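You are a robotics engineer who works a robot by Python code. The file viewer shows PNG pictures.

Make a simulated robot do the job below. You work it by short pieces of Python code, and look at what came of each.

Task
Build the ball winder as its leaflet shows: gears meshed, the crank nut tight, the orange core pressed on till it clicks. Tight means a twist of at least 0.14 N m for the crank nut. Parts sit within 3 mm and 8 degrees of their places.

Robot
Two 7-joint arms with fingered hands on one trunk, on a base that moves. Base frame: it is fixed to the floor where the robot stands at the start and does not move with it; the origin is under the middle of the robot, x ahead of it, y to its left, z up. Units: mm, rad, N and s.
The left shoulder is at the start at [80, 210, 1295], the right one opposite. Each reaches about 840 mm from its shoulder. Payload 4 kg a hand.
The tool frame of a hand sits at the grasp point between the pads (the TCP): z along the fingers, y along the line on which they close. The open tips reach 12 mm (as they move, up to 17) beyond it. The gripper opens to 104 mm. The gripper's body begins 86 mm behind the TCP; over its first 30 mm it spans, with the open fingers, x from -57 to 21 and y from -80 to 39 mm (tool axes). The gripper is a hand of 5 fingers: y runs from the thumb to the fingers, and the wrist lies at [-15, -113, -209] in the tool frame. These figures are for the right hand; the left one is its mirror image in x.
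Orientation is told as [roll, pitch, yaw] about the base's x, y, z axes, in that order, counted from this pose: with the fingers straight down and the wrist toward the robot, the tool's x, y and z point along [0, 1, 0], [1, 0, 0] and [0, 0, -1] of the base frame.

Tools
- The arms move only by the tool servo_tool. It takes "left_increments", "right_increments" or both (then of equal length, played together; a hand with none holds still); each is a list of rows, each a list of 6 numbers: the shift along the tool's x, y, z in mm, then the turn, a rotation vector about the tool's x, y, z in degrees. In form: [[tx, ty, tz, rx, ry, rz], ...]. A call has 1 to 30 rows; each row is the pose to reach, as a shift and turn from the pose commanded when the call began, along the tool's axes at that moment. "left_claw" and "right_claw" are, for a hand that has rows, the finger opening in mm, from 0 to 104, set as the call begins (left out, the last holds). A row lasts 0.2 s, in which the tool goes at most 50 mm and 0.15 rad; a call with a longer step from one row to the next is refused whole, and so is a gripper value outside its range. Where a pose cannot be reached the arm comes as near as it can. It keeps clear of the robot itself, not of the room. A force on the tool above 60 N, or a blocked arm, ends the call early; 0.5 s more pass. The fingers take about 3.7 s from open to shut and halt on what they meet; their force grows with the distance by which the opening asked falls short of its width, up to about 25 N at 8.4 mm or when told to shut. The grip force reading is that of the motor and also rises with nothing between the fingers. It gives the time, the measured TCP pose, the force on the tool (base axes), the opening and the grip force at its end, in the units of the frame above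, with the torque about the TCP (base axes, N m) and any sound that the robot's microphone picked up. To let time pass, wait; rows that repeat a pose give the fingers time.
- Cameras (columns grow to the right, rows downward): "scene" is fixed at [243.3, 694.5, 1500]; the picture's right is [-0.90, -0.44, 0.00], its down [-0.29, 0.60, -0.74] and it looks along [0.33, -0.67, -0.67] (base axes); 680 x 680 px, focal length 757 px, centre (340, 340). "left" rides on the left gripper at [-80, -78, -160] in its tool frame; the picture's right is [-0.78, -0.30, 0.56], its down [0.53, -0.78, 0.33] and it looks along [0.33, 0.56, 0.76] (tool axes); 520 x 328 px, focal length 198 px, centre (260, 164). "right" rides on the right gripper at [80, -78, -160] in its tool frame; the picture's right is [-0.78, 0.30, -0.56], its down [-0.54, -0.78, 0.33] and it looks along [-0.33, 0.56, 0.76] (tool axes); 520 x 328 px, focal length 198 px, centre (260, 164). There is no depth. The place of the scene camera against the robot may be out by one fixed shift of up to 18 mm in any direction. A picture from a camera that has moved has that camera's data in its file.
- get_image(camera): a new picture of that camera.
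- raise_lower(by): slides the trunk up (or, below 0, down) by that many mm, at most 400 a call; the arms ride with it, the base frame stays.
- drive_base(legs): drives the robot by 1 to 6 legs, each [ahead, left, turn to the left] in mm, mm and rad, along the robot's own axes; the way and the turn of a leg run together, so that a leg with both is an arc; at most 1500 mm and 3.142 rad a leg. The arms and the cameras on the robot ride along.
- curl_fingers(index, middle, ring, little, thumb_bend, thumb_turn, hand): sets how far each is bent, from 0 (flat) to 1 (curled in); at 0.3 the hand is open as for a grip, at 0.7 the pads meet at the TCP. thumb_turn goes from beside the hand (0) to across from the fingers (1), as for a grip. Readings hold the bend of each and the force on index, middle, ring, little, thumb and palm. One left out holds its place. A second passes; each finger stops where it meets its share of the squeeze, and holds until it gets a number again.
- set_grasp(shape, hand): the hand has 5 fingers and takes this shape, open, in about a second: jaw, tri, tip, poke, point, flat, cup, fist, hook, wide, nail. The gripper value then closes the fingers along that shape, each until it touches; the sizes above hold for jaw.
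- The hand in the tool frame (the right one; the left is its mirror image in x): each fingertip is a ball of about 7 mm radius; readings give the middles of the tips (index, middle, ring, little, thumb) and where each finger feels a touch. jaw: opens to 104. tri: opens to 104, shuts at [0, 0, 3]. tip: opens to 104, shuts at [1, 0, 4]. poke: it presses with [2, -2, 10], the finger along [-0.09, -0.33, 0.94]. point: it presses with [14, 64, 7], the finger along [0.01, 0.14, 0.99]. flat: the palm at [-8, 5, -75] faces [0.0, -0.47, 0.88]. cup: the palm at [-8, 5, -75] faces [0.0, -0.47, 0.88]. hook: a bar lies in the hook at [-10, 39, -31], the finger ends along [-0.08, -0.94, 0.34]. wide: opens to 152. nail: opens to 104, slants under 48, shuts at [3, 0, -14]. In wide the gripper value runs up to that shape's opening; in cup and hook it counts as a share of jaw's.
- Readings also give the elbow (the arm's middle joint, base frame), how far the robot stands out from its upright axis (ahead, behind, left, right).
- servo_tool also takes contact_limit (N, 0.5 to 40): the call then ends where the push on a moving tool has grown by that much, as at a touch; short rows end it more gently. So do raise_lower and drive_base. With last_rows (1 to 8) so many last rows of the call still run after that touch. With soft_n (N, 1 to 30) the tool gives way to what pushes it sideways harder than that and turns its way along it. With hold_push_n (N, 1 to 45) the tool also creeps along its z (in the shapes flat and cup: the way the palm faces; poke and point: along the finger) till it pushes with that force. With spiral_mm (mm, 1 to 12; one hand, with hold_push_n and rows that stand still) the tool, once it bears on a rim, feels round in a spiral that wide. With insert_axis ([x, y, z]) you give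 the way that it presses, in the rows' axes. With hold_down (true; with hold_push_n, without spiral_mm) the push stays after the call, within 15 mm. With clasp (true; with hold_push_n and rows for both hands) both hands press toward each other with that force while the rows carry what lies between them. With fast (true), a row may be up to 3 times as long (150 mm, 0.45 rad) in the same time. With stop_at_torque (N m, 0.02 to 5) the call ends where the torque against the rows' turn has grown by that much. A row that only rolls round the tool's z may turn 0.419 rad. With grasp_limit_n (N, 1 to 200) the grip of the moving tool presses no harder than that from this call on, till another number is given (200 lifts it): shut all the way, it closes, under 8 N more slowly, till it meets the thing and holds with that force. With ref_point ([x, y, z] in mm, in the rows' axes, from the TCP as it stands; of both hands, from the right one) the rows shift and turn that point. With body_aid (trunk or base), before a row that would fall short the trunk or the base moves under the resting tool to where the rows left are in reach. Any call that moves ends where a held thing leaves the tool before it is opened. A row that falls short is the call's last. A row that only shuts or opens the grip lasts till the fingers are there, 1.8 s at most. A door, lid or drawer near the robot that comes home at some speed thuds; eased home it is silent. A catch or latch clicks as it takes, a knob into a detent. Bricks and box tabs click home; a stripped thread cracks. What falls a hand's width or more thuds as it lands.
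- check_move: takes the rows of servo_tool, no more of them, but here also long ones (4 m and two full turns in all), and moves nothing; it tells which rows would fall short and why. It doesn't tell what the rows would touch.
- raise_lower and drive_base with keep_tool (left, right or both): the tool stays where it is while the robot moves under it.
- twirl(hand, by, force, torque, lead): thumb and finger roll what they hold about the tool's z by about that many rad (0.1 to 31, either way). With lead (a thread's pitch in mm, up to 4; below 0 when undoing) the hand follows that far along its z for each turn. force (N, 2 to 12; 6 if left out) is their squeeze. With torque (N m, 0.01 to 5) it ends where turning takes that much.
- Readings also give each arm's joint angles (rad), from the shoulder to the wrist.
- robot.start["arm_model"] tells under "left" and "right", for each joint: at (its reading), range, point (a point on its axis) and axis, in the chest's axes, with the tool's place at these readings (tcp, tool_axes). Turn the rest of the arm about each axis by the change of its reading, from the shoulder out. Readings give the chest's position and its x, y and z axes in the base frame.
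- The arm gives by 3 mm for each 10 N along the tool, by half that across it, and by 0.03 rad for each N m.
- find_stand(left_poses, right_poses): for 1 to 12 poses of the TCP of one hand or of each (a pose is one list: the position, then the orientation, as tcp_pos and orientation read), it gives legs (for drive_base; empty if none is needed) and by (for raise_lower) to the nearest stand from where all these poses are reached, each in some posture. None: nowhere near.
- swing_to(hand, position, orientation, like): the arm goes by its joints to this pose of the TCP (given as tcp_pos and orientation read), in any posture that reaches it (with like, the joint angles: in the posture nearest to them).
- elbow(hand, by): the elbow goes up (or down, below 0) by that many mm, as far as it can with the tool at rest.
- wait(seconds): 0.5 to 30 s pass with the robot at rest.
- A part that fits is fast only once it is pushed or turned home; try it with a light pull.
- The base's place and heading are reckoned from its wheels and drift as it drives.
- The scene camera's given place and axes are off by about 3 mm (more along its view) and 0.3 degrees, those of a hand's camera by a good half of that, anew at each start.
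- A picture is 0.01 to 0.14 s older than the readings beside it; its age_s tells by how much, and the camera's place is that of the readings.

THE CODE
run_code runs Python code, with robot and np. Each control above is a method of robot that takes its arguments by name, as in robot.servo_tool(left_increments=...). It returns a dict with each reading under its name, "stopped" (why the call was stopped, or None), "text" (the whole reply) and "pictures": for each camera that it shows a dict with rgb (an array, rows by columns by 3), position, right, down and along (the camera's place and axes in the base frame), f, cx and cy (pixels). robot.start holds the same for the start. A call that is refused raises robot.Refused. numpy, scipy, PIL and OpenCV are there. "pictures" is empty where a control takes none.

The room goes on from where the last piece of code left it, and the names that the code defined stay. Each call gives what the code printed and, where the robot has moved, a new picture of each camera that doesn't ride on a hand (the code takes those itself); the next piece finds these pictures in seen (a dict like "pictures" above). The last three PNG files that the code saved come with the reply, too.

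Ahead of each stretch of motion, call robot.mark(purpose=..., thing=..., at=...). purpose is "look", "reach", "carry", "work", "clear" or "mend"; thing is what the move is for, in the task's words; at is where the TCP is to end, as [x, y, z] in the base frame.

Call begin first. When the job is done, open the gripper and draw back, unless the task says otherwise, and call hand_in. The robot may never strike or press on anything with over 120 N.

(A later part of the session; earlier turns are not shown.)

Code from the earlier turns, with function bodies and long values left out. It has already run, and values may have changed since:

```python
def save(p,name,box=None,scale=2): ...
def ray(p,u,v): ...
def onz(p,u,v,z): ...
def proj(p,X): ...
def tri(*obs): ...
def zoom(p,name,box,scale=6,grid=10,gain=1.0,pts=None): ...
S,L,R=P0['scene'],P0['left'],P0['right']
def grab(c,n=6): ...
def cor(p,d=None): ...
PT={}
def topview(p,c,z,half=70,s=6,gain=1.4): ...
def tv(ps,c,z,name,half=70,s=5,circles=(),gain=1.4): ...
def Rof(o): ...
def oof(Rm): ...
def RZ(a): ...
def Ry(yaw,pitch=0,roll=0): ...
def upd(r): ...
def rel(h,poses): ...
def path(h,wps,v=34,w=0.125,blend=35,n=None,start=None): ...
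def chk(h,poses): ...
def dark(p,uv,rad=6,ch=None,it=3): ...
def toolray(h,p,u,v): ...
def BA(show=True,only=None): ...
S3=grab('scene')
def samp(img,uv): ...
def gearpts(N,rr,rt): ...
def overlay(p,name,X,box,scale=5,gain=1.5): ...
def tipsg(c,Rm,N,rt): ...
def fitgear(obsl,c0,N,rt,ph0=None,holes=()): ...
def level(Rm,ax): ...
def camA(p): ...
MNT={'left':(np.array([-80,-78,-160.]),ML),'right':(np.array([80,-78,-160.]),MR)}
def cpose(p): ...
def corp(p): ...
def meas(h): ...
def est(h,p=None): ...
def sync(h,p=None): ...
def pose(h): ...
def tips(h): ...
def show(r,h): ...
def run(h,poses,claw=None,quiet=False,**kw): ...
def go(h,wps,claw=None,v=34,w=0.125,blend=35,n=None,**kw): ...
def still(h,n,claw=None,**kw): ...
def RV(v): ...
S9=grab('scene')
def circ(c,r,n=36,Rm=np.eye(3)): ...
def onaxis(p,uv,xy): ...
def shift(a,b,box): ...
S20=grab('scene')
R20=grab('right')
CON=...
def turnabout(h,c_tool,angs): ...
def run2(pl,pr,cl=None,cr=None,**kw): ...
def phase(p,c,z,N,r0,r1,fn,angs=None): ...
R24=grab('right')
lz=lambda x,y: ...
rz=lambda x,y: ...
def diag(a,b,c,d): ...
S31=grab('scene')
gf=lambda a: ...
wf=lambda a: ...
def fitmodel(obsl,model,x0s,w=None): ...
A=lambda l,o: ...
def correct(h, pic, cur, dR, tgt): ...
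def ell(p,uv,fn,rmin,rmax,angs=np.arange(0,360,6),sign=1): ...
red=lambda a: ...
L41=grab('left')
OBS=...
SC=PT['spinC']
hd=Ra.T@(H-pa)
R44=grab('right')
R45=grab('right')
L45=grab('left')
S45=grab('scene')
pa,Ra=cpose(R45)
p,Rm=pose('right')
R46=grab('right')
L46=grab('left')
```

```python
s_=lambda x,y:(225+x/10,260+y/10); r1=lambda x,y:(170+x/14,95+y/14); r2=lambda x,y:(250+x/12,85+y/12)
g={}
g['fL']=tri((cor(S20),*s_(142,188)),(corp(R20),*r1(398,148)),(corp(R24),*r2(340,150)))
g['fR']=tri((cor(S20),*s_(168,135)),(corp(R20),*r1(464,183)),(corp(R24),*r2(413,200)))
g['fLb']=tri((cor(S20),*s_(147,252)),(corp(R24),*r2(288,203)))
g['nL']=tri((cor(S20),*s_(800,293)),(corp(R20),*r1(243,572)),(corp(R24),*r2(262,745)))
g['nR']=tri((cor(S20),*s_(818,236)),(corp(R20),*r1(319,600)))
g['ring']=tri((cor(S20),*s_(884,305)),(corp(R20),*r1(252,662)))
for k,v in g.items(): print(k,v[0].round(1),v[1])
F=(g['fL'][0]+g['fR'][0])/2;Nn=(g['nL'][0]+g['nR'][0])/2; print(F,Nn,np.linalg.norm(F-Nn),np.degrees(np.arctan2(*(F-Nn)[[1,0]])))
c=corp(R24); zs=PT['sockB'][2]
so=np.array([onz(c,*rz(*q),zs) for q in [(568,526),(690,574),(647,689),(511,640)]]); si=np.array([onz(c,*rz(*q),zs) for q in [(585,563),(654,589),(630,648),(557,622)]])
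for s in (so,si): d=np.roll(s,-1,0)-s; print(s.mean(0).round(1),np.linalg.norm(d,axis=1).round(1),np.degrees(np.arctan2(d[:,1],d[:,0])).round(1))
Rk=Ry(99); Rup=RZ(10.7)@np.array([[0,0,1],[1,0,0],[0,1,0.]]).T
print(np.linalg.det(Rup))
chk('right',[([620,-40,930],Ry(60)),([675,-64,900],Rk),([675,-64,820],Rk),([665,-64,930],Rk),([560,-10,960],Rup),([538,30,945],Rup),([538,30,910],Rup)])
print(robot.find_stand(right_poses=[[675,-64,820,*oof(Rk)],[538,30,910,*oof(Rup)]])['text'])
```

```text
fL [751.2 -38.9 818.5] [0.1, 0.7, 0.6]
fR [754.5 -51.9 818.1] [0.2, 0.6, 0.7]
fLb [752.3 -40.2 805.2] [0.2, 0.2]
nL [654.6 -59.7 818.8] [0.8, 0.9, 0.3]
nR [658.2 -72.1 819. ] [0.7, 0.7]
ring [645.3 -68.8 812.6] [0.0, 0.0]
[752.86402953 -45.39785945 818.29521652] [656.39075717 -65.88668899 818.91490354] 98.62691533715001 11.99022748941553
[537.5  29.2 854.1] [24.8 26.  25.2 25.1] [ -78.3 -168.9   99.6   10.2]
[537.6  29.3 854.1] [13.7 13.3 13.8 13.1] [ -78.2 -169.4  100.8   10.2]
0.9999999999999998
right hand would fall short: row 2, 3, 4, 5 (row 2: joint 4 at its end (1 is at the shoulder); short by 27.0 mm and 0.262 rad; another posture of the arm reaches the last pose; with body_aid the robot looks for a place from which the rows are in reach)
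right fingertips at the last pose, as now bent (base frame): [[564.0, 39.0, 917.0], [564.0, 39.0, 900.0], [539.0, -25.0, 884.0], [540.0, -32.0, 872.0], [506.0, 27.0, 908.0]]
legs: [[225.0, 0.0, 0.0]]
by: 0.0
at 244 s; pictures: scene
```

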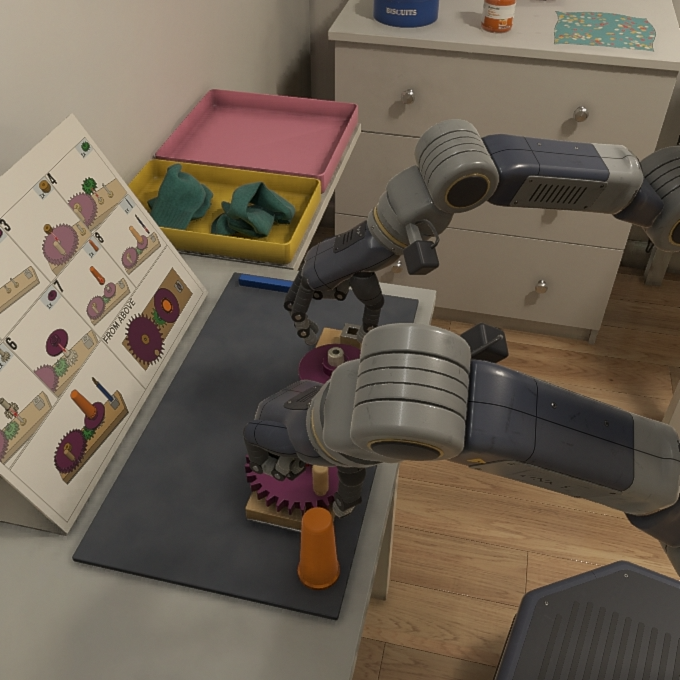

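```python
def Rpick(th,az=12.0):
    u=np.array([np.cos(np.radians(az)),np.sin(np.radians(az)),0]);y=np.array([-u[1],u[0],0]);z=-np.array([0,0,1.])*np.cos(np.radians(th))+u*np.sin(np.radians(th))
    return np.stack([np.cross(y,z),y,z],1)
def Rput(th,az=10.7):
    y=np.array([np.cos(np.radians(az)),np.sin(np.radians(az)),0]);b=np.array([-y[1],y[0],0]);z=b*np.cos(np.radians(th))-np.array([0,0,1.])*np.sin(np.radians(th))
    return np.stack([np.cross(y,z),y,z],1)
ug=np.array([np.cos(np.radians(12)),np.sin(np.radians(12)),0]); GP=F-ug*68; GP[2]=816.5
def fake(cam,p,Rm):
    t,M=MNT[cam];A_=Rm@M;return dict(position=p+Rm@t,right=A_[:,0],down=A_[:,1],along=A_[:,2],f=197.9,cx=260,cy=164,cam=cam)
for th in (42,48):
    Rk=Rpick(th);t=GP-Rk[:,2]*3.5
    print(th,'wrist',t+Rk@[-15,-113,-209],'cam',t+Rk@[80,-78,-160])
    chk('right',[([560,20,935],Ry(30)),(t+[0,0,100],Rk),(t,Rk),(t+[0,0,110],Rk),([540,15,950],Rput(th)),([538,29,900],Rput(th))])
    for hv in ([0,0,100],[-60,0,110]): print(proj(fake('right',t+hv,Rk),[[522,108,890],[522,108,980],F,PT['sockB']]).round())
print('tray',tri((cor(S),320,180),(corp(R),545/2.5,335/2.5)),tri((cor(S),155,160),(corp(R),717/2.5,222/2.5)))
zoom(R,'r.png',(190,40,350,200),6,20,1.3);zoom(S9,'s.png',(110,130,370,300),4,20,1.3)
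```

```text
42 wrist [ 581.66453801 -197.31192195  984.45523451] cam [ 537.40253903 -170.93817944  884.47373046]
every row is in reach
right fingertips at the last pose, as now bent (base frame): [[563.0, 42.0, 902.0], [565.0, 31.0, 889.0], [540.0, -28.0, 917.0], [541.0, -42.0, 913.0], [506.0, 26.0, 896.0]]
[[262. -17.]
 [352. -36.]
 [201. 212.]
 [201.  13.]]
[[261.  46.]
 [334.  39.]
 [208. 233.]
 [211.  80.]]
48 wrist [ 565.19425899 -200.81278782  969.83742623] cam [ 531.35740366 -172.22311263  866.4512681 ]
every row is in reach
right fingertips at the last pose, as now bent (base frame): [[563.0, 43.0, 901.0], [565.0, 30.0, 890.0], [539.0, -26.0, 923.0], [541.0, -40.0, 920.0], [506.0, 25.0, 896.0]]
[[274. -22.]
 [365. -28.]
 [194. 207.]
 [211.   3.]]
[[266.  43.]
 [340.  44.]
 [198. 229.]
 [214.  73.]]
tray (array([ 632.2490697 , -102.87251376,  961.91732125]), [21.0, 21.0]) (array([1049.60374988, -247.14700951,  837.42894074]), [1.5, 1.5])
at 244 s; pictures: scene, r.png, s.png
```

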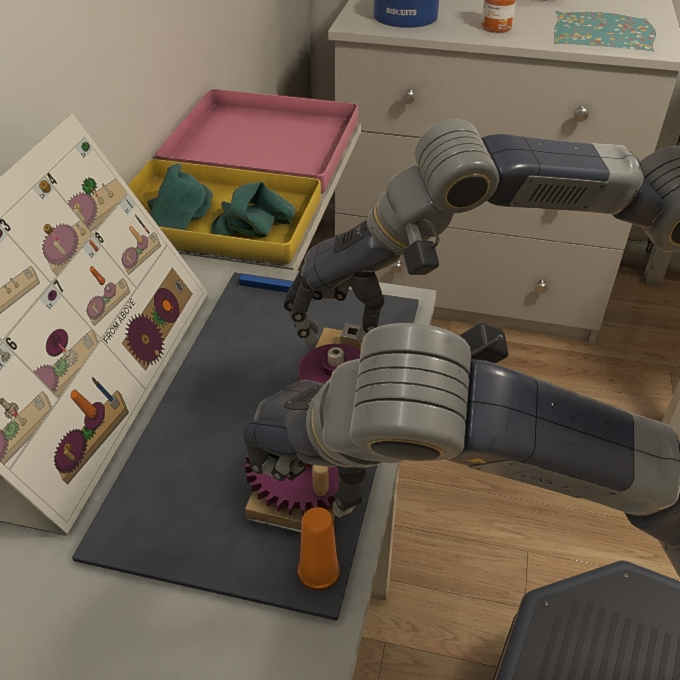

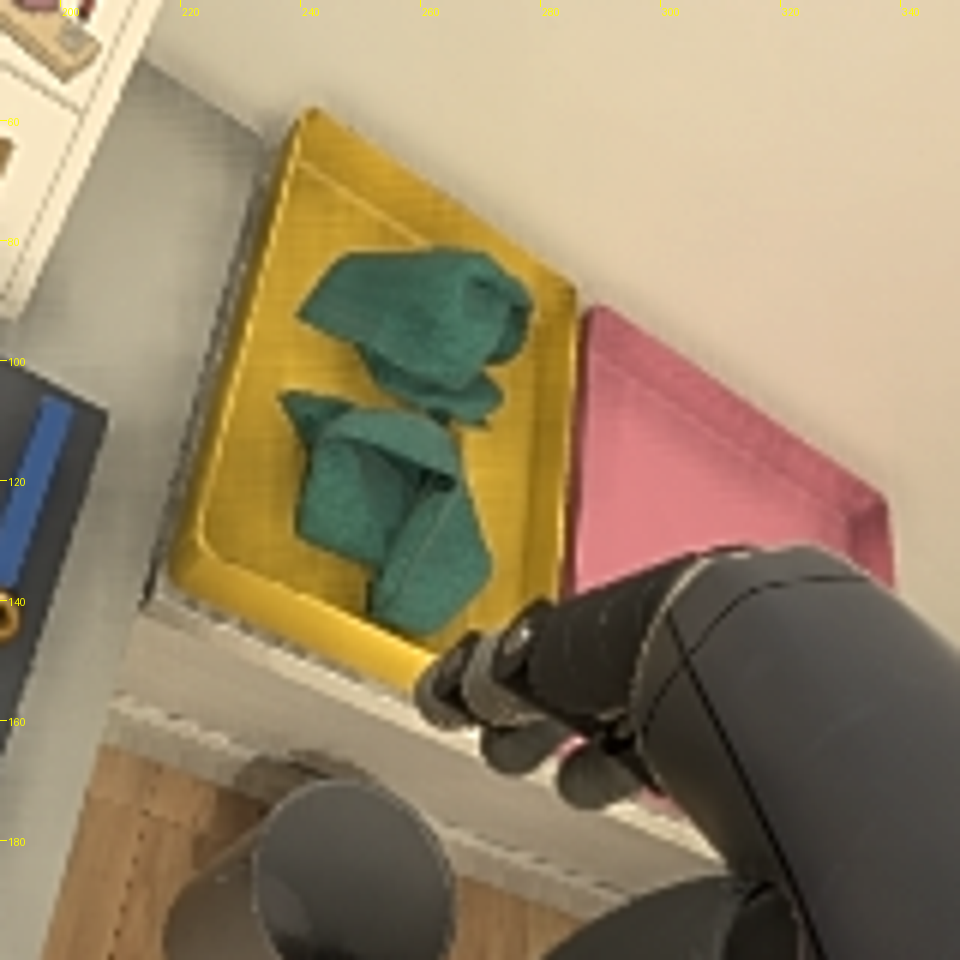

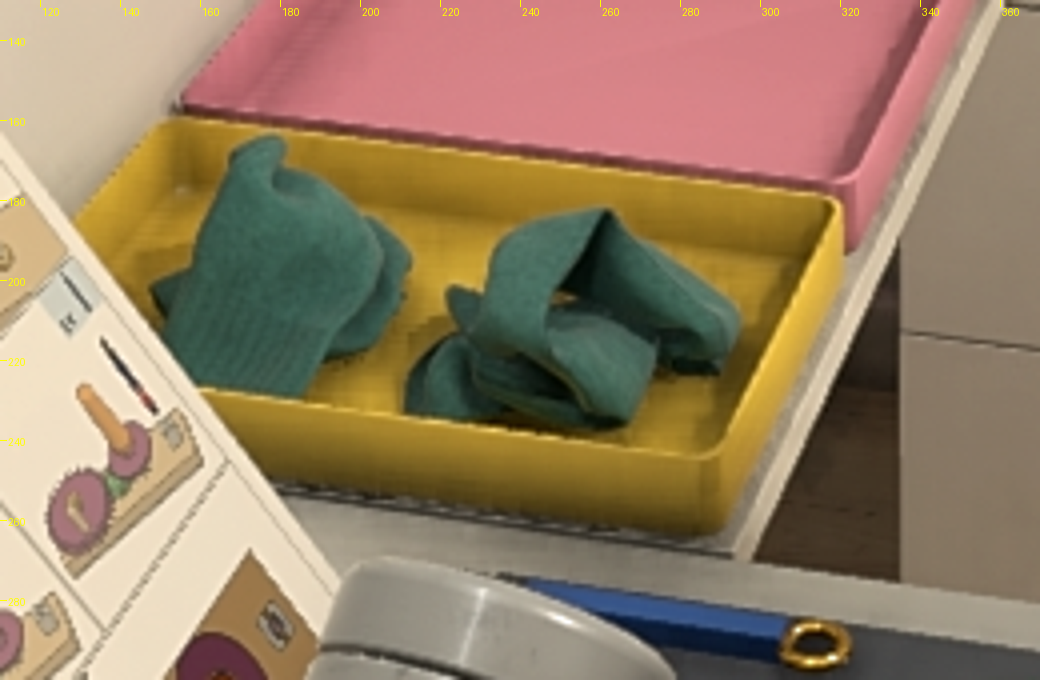

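```python
print('tray corner',tri((cor(S9),288,244),(corp(R),223,130.8)))
Rk=Rpick(42); GP=F-ug*74; GP[2]=816.5; tg=GP-Rk[:,2]*3.5
C=PT['core']; Rc_=Ry(-20); tc=C-Rc_@[0,0,0]; print(C)
robot.mark(purpose='reach',thing='orange core',at=[round(C[0]),round(C[1]),874])
sync('left');sync('right')
pr=path('right',[([540,70,945],Ry(28)),(tg+[-70,0,125],Rk)])
pl=path('left',[([tc[0],tc[1],915],Rc_)],n=len(pr))
chk('right',pr)
r=run2(pl,pr,cl=46)
L47=grab('left');R47=grab('right');S47=grab('scene')
overlay(L47,'l.png',np.vstack([circ(C,14.5),circ([C[0],C[1],809],22)]),(220,160,340,260),8)
zoom(R47,'r.png',(100,0,420,300),4,20,1.3)
```

```text
tray corner (array([ 715.03477434, -122.5321859 ,  838.34782318]), [0.4, 0.4])
[434.18941711 326.76525845 896.05239636]
every row is in reach
right fingertips at the last pose, as now bent (base frame): [[598.0, -33.0, 935.0], [610.0, -30.0, 947.0], [590.0, -71.0, 1001.0], [594.0, -71.0, 1014.0], [615.0, -89.0, 941.0]]
t 247.8 stopped None EST [435.3 325.8 915.2] [ -0.04   0.09 -19.71] CMD [434.2 326.8 915. ] [  0.   0. -20.]
{'_tcp_pos': [435.5, 326.2, 915.6], '_force': [1.2, -0.7, -0.4], '_moment': [-0.01, 0.03, 0.04], '_width': 46.5, '_grasp_force': 0.0, '_finger forces': [0.0, 0.0, 0.1, 0.1, 0.0, 0.0], '_fingertips': [[-7.7, 29.4, 3.8], [8.9, 30.3, 4.5], [25.3, -7.4, -56.0], [37.0, -7.0, -62.3], [-0.1, -31.1, 2.9]], '_joint angles': [0.641, 0.168, -0.054, 1.782, 0.511, -1.529, -0.84]} {}
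t 247.8 stopped None EST [607.  -60.  944.6] [-42.15  -0.17 101.83] CMD [608.2 -61.3 944.1] [-42.   0. 102.]
{'_tcp_pos': [607.8, -60.6, 944.5], '_force': [0.4, -0.3, 0.0], '_moment': [0.0, 0.01, 0.0], '_width': 42.6, '_grasp_force': 0.0, '_finger forces': [0.0, 0.0, 0.0, 0.0, 0.0, 0.1], '_fingertips': [[8.4, 29.1, 3.5], [-9.5, 28.6, 4.7], [-23.8, -6.8, -54.7], [-35.5, -8.0, -62.4], [0.2, -29.4, 3.5]], '_joint angles': [0.239, 0.555, -0.419, 1.264, 0.962, -1.176, -1.944]} {}
at 248 s; pictures: scene, l.png, r.png
```

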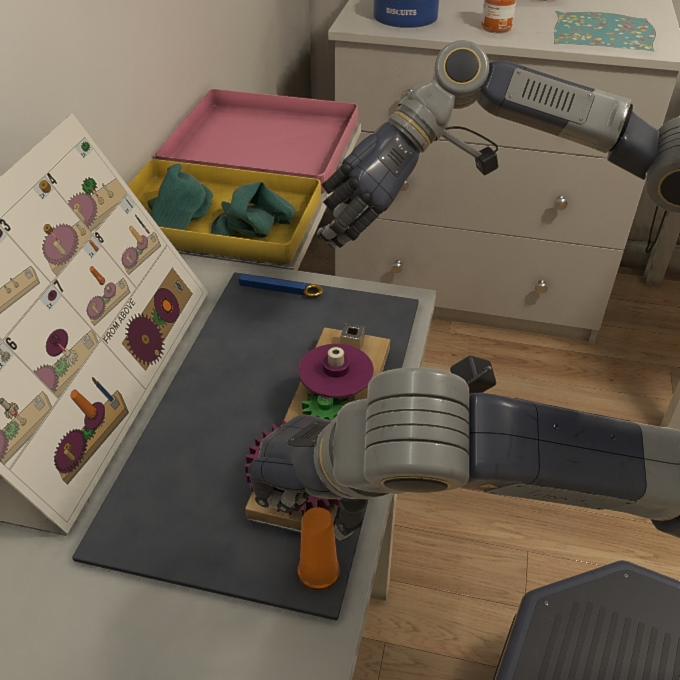

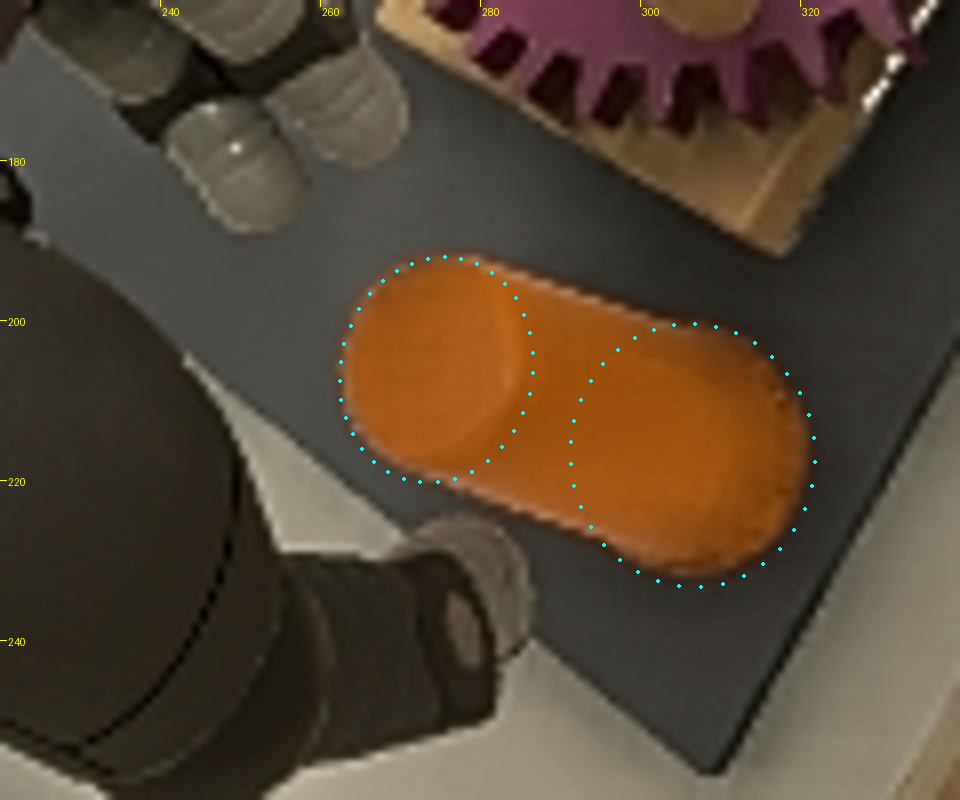

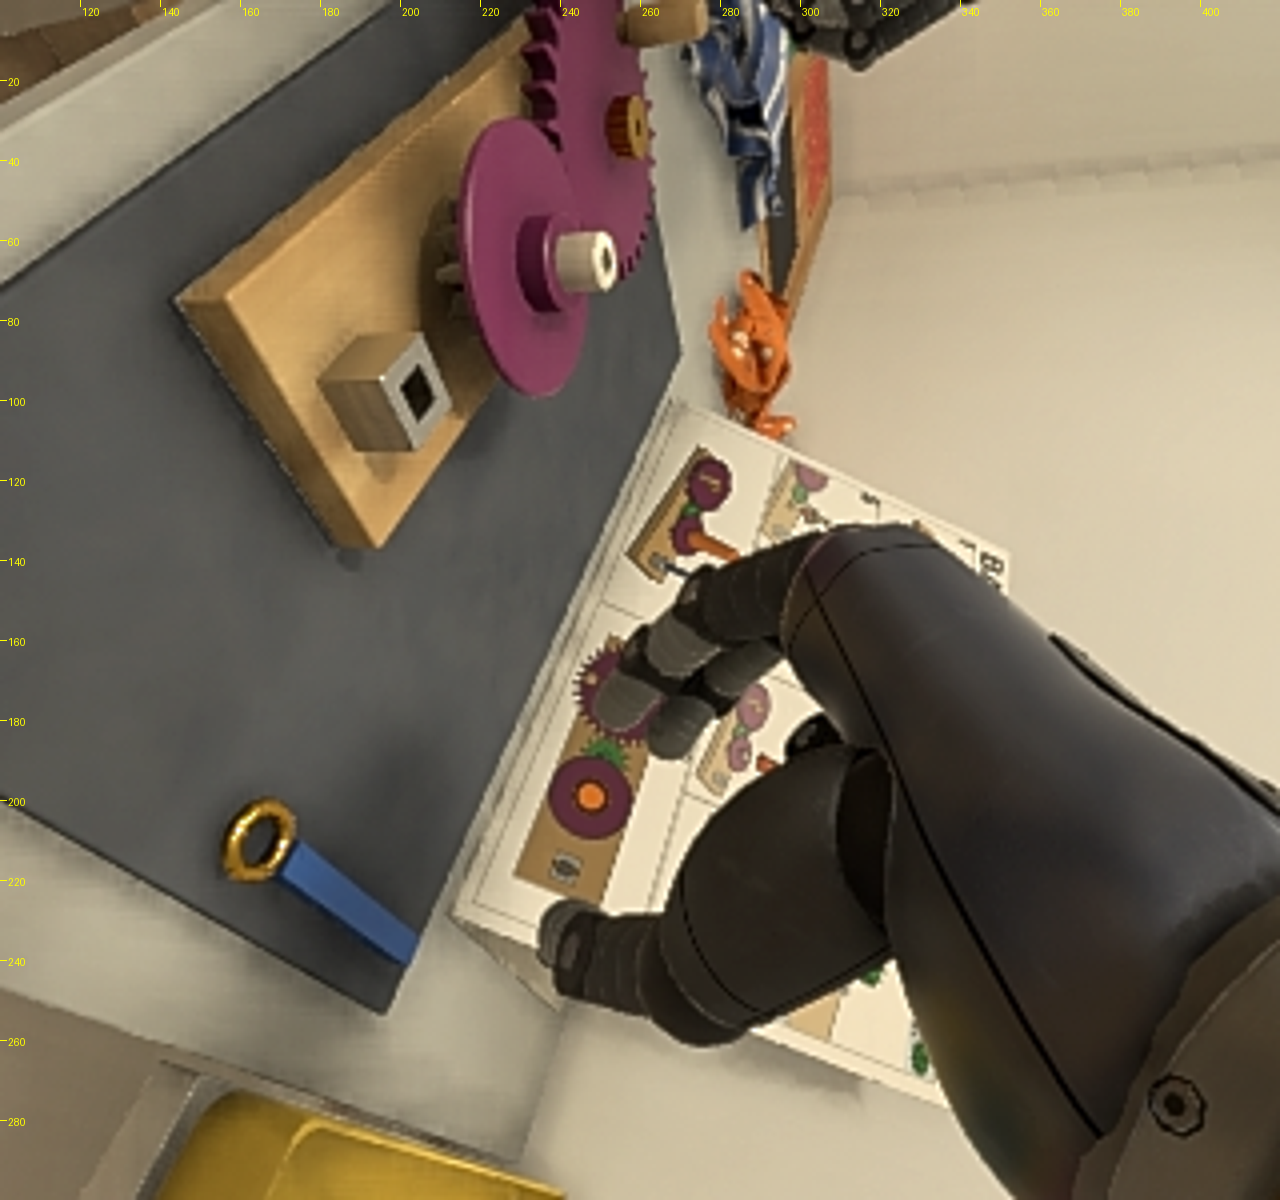

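```python
rz=lambda x,y:(100+x/4,y/4)
OBS+=[('spinD',R47,rz(606,260),.4),('sockB',R47,rz(416,393),.4),('nutB',R47,rz(638,127),.5),('spinD',S47,dark(S47,(335.5,351.7),4.8),.3),('spinD',R46,dark(R46,proj(cor(R46),SC),6),.3),('spinD',L41,dark(L46,proj(corp(L41),SC),4.5),.4)]
CON.append(lambda X:(X['spinD']-X['spinC'])/.6)
BA(only=['spinD','sockB','core','nutB'])
pa,Ra=cpose(L47); p,Rm=pose('left'); d=(C-Ra@[0,0.3,0]-pa); q=p+d*0.6
r=go('left',[([q[0],q[1],874],Rm)],v=11)
L48=grab('left'); pa,Ra=cpose(L48); print(Ra.T@(C-pa))
r=still('left',6,claw=10,grasp_limit_n=200)
L49=grab('left');S49=grab('scene')
overlay(L49,'l.png',np.vstack([circ(C,14.5),circ([C[0],C[1],809],21)]),(220,160,340,260),8)
```

```text
cost 57.896023318985385
scene [ 6.69  5.02  8.99  0.15  0.22 -0.19]
left [-0.86 -1.41 -0.45 -0.03 -0.04  0.12]
right [-0.05 -2.36 -1.08  0.02  0.11  0.13]
core [434.4 326.8 896.9] [('l', [0.2, 0.0]), ('l', [-0.2, -0.3]), ('s', [0.2, 0.1])]
nutB [498.4 236.  861.3] [('l', [-0.0, -0.1]), ('s', [-0.1, 0.2]), ('l', [0.1, -0.1]), ('r', [-0.0, 0.2]), ('l', [-0.1, -0.1]), ('l', [-0.1, -0.1]), ('l', [-0.1, -0.2]), ('r', [0.0, -0.5])]
sockB [538.3  29.5 854.8] [('l', [0.3, 0.1]), ('r', [0.0, -0.2]), ('r', [0.3, -0.2]), ('l', [0.2, 0.1]), ('r', [0.0, -0.2])]
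spinD [523.2 108.  890.7] [('r', [0.2, -0.1]), ('s', [-0.1, -0.2]), ('r', [0.0, -0.1]), ('l', [0.8, 0.4])]
t 249.3 stopped None EST [433.  326.5 873.2] [ -0.09  -0.01 -19.8 ] CMD [433.4 327.5 874. ] [  0.   0. -20.]
{'_tcp_pos': [432.7, 327.9, 873.5], '_force': [-0.7, 0.1, 0.0], '_moment': [0.0, 0.04, 0.01], '_width': 46.5, '_grasp_force': 0.0, '_finger forces': [0.0, 0.1, 0.1, 0.0, 0.1, 0.0], '_fingertips': [[-7.7, 29.4, 3.8], [8.9, 30.3, 4.5], [25.3, -7.4, -56.0], [37.0, -7.0, -62.3], [-0.1, -31.1, 2.9]], '_joint angles': [0.641, 0.113, -0.049, 1.693, 0.518, -1.41, -0.916]} {}
[  1.03012926   0.79491608 -22.95103103]
t 251.3 stopped None EST [433.1 326.6 873.5] [ -0.07  -0.03 -19.78] CMD [433.4 327.5 874. ] [  0.   0. -20.]
{'_tcp_pos': [432.8, 328.1, 873.8], '_force': [0.2, -0.3, -0.5], '_mean force': [0.05, 0.04, 0.01], '_moment': [0.02, 0.0, -0.01], '_width': 22.8, '_grasp_force': 17.5, '_finger forces': [6.7, 9.1, 0.0, 0.0, 16.2, 0.0], '_fingertips': [[-8.1, 17.1, 4.8], [9.1, 17.4, 4.5], [24.8, -6.0, -64.9], [36.0, -5.9, -69.9], [0.2, -20.2, 3.0]], '_touch': [[-6.9, 13.0, 3.5], [6.8, 13.7, 3.8], None, None, [-0.4, -14.2, 2.9]], '_joint angles': [0.641, 0.113, -0.049, 1.693, 0.518, -1.41, -0.916]} {}
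at 251 s; pictures: scene, l.png
```

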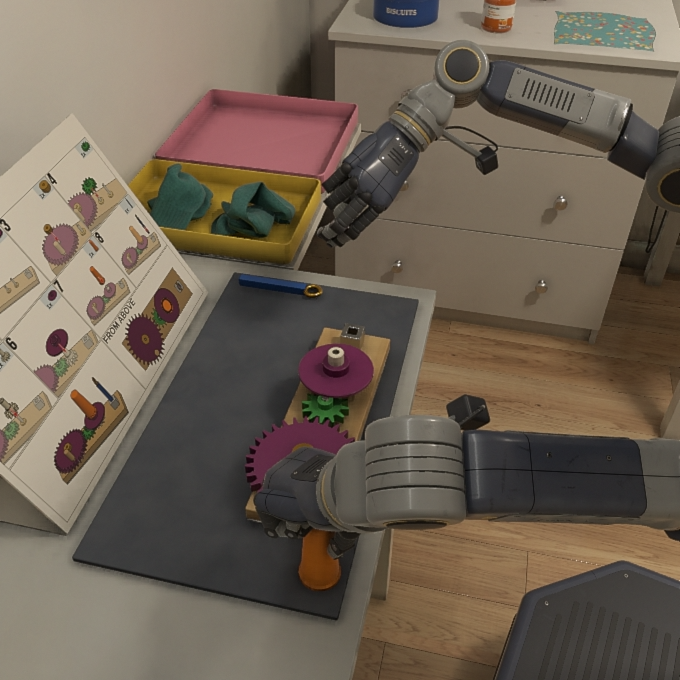

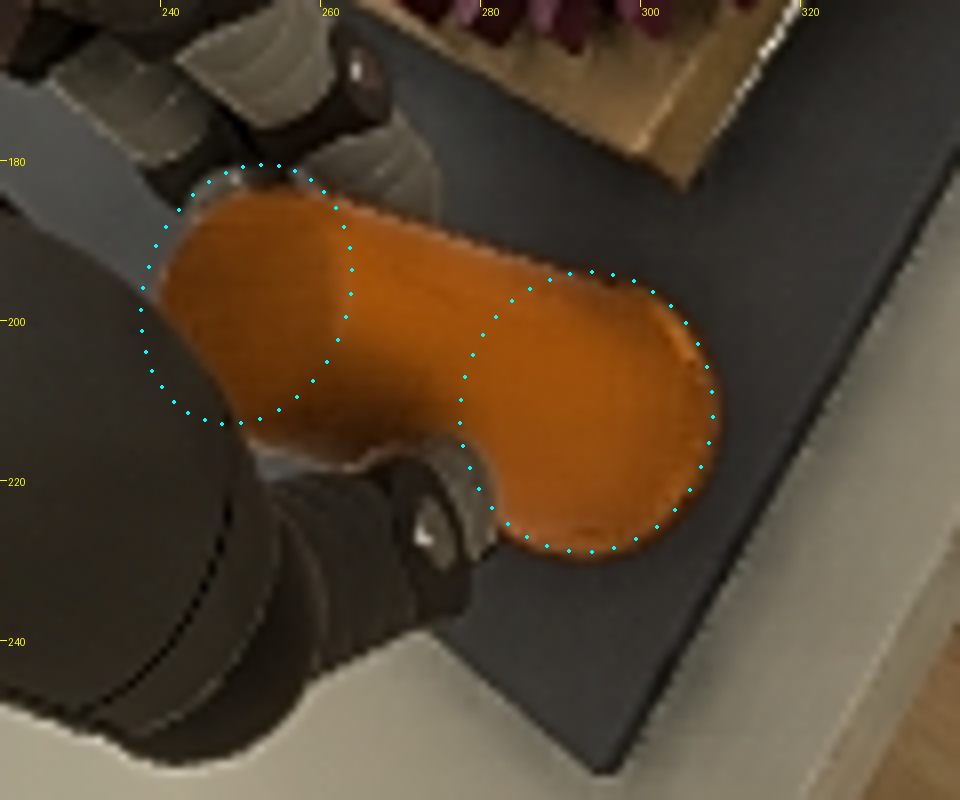

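```python
SC=PT['spinD']; p,Rm=pose('left'); Rt=Ry(-15); t=SC-Rt@[0.3,-1,0]
robot.mark(purpose='carry',thing='orange core',at=[round(t[0]),round(t[1]),942])
r=go('left',[([p[0],p[1],982],Rm),([t[0],t[1],982],Rt),([t[0],t[1],969],Rt)],v=27,blend=28)
L50=grab('left');R50=grab('right');S50=grab('scene')
pa,Ra=cpose(L50); B=pa+Ra@[0.3,-1,66.5]; print(B,SC)
CC=np.vstack([circ(B+[0,0,89.5],14),circ(B,21)])
overlay(L50,'l.png',CC,(220,160,340,260),8)
overlay(R50,'r.png',CC,(220,20,350,110),8)
overlay(S50,'s.png',CC,(290,260,390,400),7)
```

```text
t 254.9 stopped None EST [525.6 106.2 968.2] [  0.07  -0.01 -15.18] CMD [524.1 107.5 969. ] [  0.   0. -15.]
{'_tcp_pos': [525.8, 107.3, 968.3], '_force': [0.6, 0.2, -0.4], '_moment': [0.03, -0.03, -0.02], '_width': 23.1, '_grasp_force': 17.7, '_finger forces': [7.4, 9.2, 0.0, 0.0, 16.2, 0.0], '_fingertips': [[-7.8, 16.2, 4.5], [9.1, 17.4, 4.5], [25.5, -4.3, -66.2], [36.0, -5.9, -69.9], [0.5, -20.2, 2.8]], '_touch': [[-6.4, 13.7, 3.7], [6.9, 14.3, 4.3], None, None, [0.6, -16.2, 3.5]], '_joint angles': [0.091, 0.401, -0.332, 1.717, 0.129, -1.447, 0.024]} {}
[524.76793832 106.49220694 901.63579058] [523.16636435 108.01975346 890.73433365]
at 255 s; pictures: scene, l.png, r.png, s.png
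```

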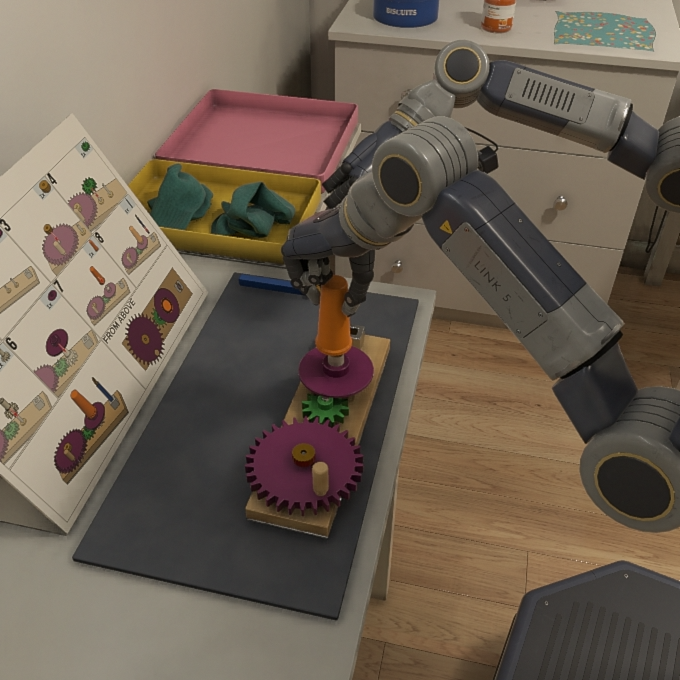

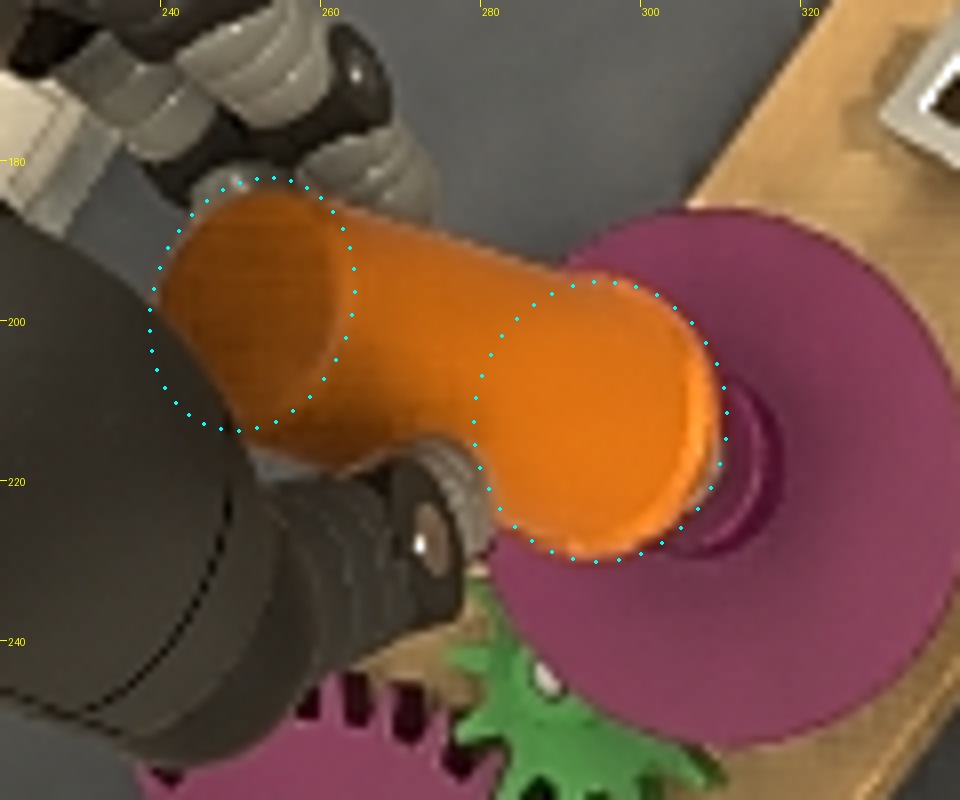

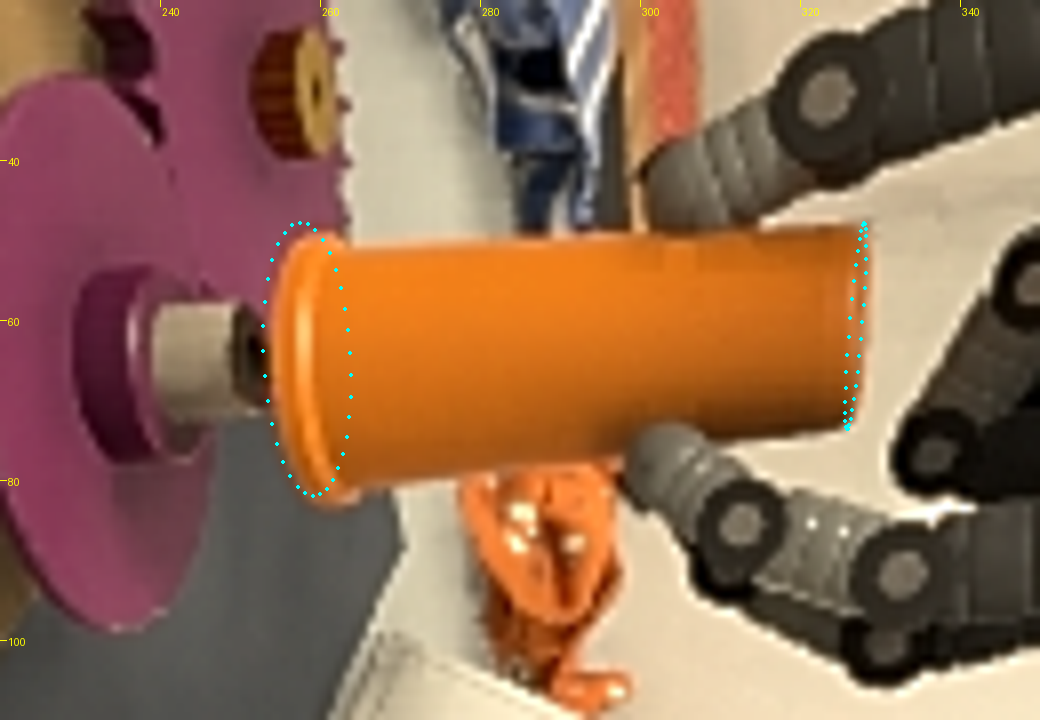

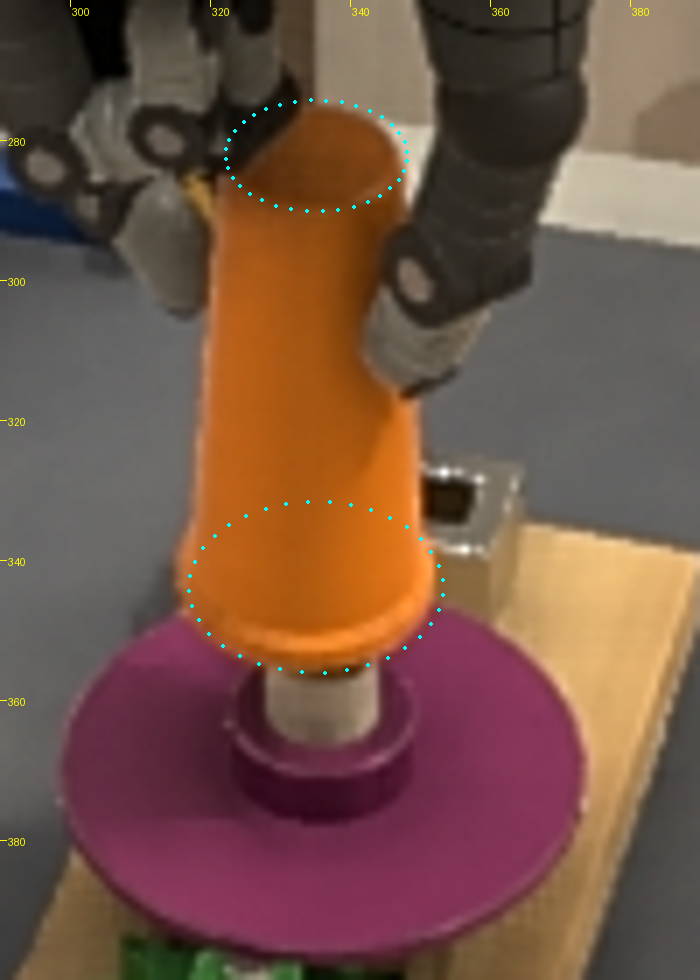

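```python
print(shift(R47,R50,(170,75,220,120)))
Bf,e=tri((corp(R47),260.7,66.06),(cor(S50),333.7,342.5),(cor(L50),293.9,211.9)); Tp,e2=tri((corp(R47),327.5,60.75),(cor(S50),334.4,282.8),(cor(L50),251.2,198.3))
a=(Tp-Bf)/np.linalg.norm(Tp-Bf); print(Bf,e,Tp,e2,np.degrees(a[:2]),SC)
print('disc in L',ell(L50,(311,219),lambda a:a[...,0]+a[...,2]-2*a[...,1],28,38,np.arange(-110,110,5),-1),proj(cor(L50),[SC[0],SC[1],863]))
pa,Ra=cpose(L50); cb=Ra.T@(Bf-pa)
dR=level(np.eye(3),a)
q,Rn=correct('left',L50,Bf,dR,[SC[0],SC[1],896])
r=go('left',[(q,Rn)],v=4)
L51=grab('left');R51=grab('right');S51=grab('scene')
pa,Ra=cpose(L51); B=pa+Ra@cb; print(B)
T=np.array([SC[0],SC[1],B[2]]);CC=np.vstack([circ(T+[0,0,87],14),circ(T,21)])
overlay(L51,'l.png',CC,(220,160,340,260),8)
zoom(R51,'r.png',(220,20,350,110),8,20,1.5,pts=proj(corp(R47),CC))
overlay(S51,'s.png',CC,(290,260,390,400),7)
```

```text
(array([ 0.1 , -0.44], dtype=float32), 0.973)
[525.37164917 106.94689404 903.6829542 ] [0.6, 0.9, 1.0] [524.44756102 107.37319281 991.17895204] [0.7, 0.8, 0.7] [-0.6050879   0.27913813] [523.16636435 108.01975346 890.73433365]
disc in L (array([309.84286499, 219.83808899]), array([63.78932571, 67.82035065])) [306.28135439 217.90446398]
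t 256.0 stopped None EST [523.3 107.3 960.3] [  0.04   0.71 -15.09] CMD [522.5 108.2 961.3] [  0.11   0.66 -15.  ]
{'_tcp_pos': [523.6, 108.0, 961.4], '_force': [1.0, -0.4, 0.8], '_moment': [-0.02, 0.03, -0.01], '_width': 23.1, '_grasp_force': 17.6, '_finger forces': [7.4, 9.1, 0.0, 0.0, 16.3, 0.1], '_fingertips': [[-7.8, 16.2, 4.5], [9.1, 17.4, 4.5], [25.5, -4.3, -66.2], [36.0, -5.9, -69.9], [0.5, -20.2, 2.8]], '_touch': [[-6.1, 13.4, 3.5], [7.0, 13.8, 3.9], None, None, [1.3, -16.0, 2.8]], '_joint angles': [0.093, 0.389, -0.332, 1.709, 0.127, -1.44, 0.019]} {}
[522.24112891 108.26757229 895.47686474]
at 256 s; pictures: scene, l.png, r.png, s.png
```

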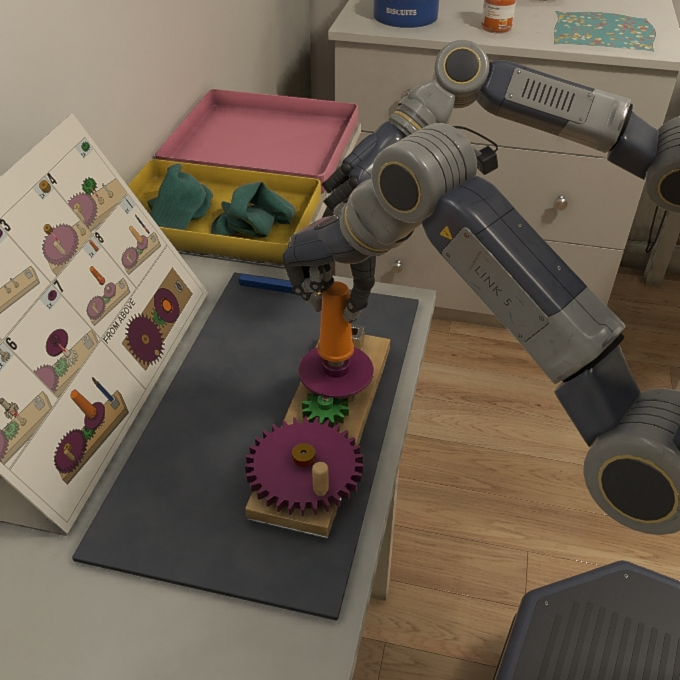

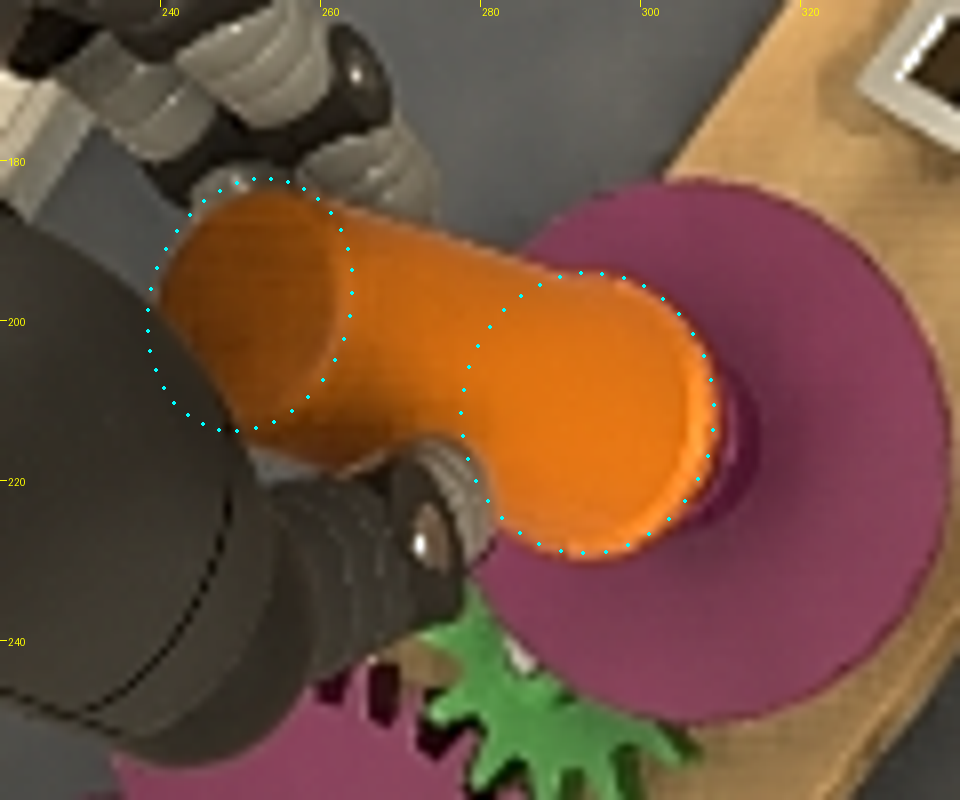

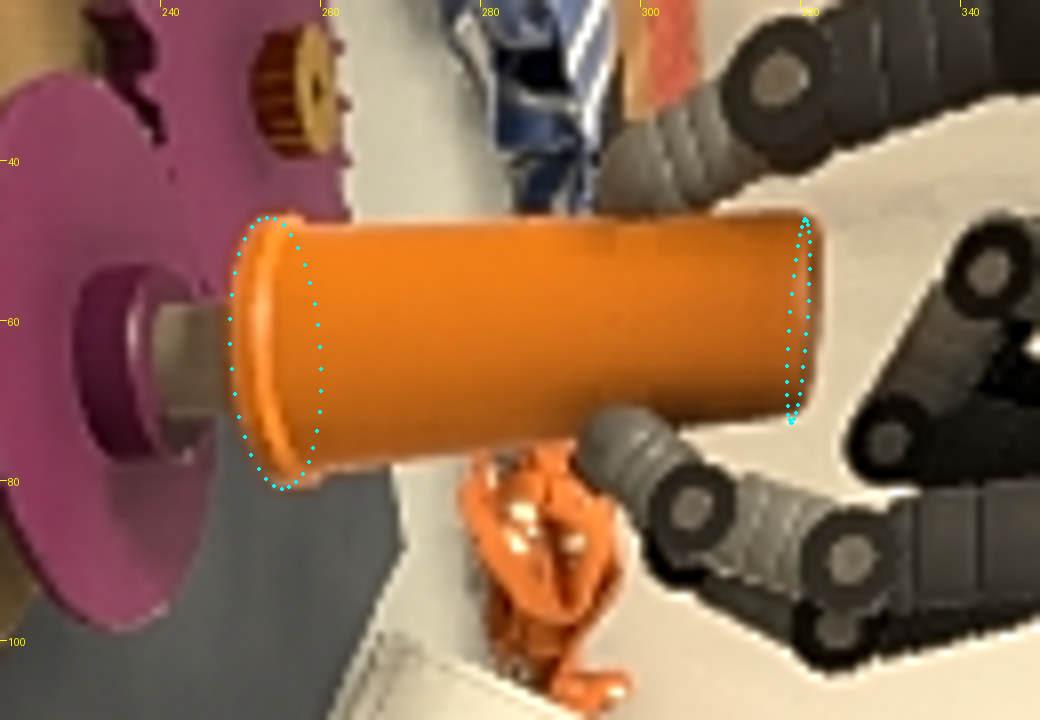

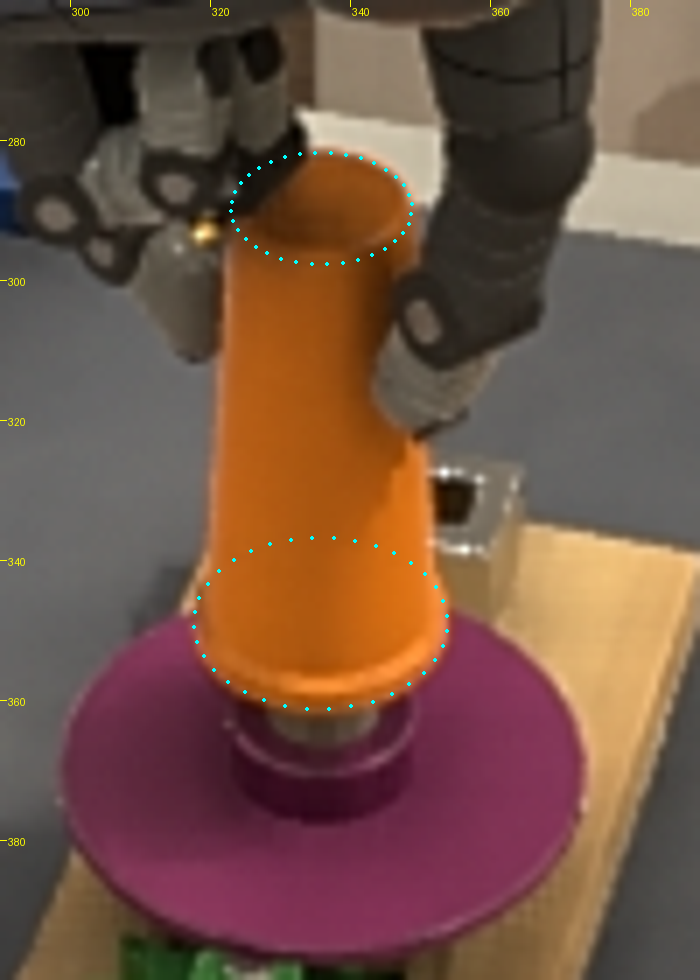

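```python
p,Rm=pose('left')
r=go('left',[([p[0]+0.2,p[1],926],Rm)],v=3,contact_limit=4)
def lookcore():
    global Lc,Rc2,Sc2
    Lc=grab('left');Rc2=grab('right');Sc2=grab('scene')
    pa,Ra=cpose(Lc); B=pa+Ra@cb; print('flange',B)
    T=np.array([SC[0],SC[1],B[2]]);CC=np.vstack([circ(T+[0,0,87],14),circ(T,21)])
    overlay(Lc,'l.png',CC,(220,160,340,260),6)
    zoom(Rc2,'r.png',(200,20,330,110),8,20,1.5,pts=proj(corp(R47),CC))
    overlay(Sc2,'s.png',CC,(290,270,390,410),6)
lookcore()
```

```text
t 258.4 stopped stopped in row 9 (left hand): the force on the tool changed by as much as was asked; the commanded pose now lies on the row's line, as far along as the tool got EST [522.8 106.9 941.7] [ -0.01   0.75 -15.01] CMD [522.8 106.9 941.7] [ -0.01   0.75 -15.01]
{'_tcp_pos': [523.4, 108.6, 942.5], '_force': [-0.4, 1.2, 0.1], '_moment': [0.02, -0.02, 0.0], '_width': 22.7, '_grasp_force': 21.2, '_finger forces': [9.0, 10.0, 0.1, 0.0, 18.7, 0.0], '_fingertips': [[-7.8, 16.2, 4.5], [9.1, 17.4, 4.5], [25.5, -4.3, -66.2], [36.0, -5.9, -69.9], [0.5, -20.2, 2.8]], '_touch': [[-6.4, 13.6, 3.6], [7.8, 14.3, 3.9], None, None, [0.7, -16.5, 2.4]], '_joint angles': [0.093, 0.353, -0.333, 1.684, 0.117, -1.381, 0.012]} {'heard': 'snap'}
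flange [521.49894015 107.50203362 876.97715361]
at 258 s; pictures: scene, l.png, r.png, s.png
```

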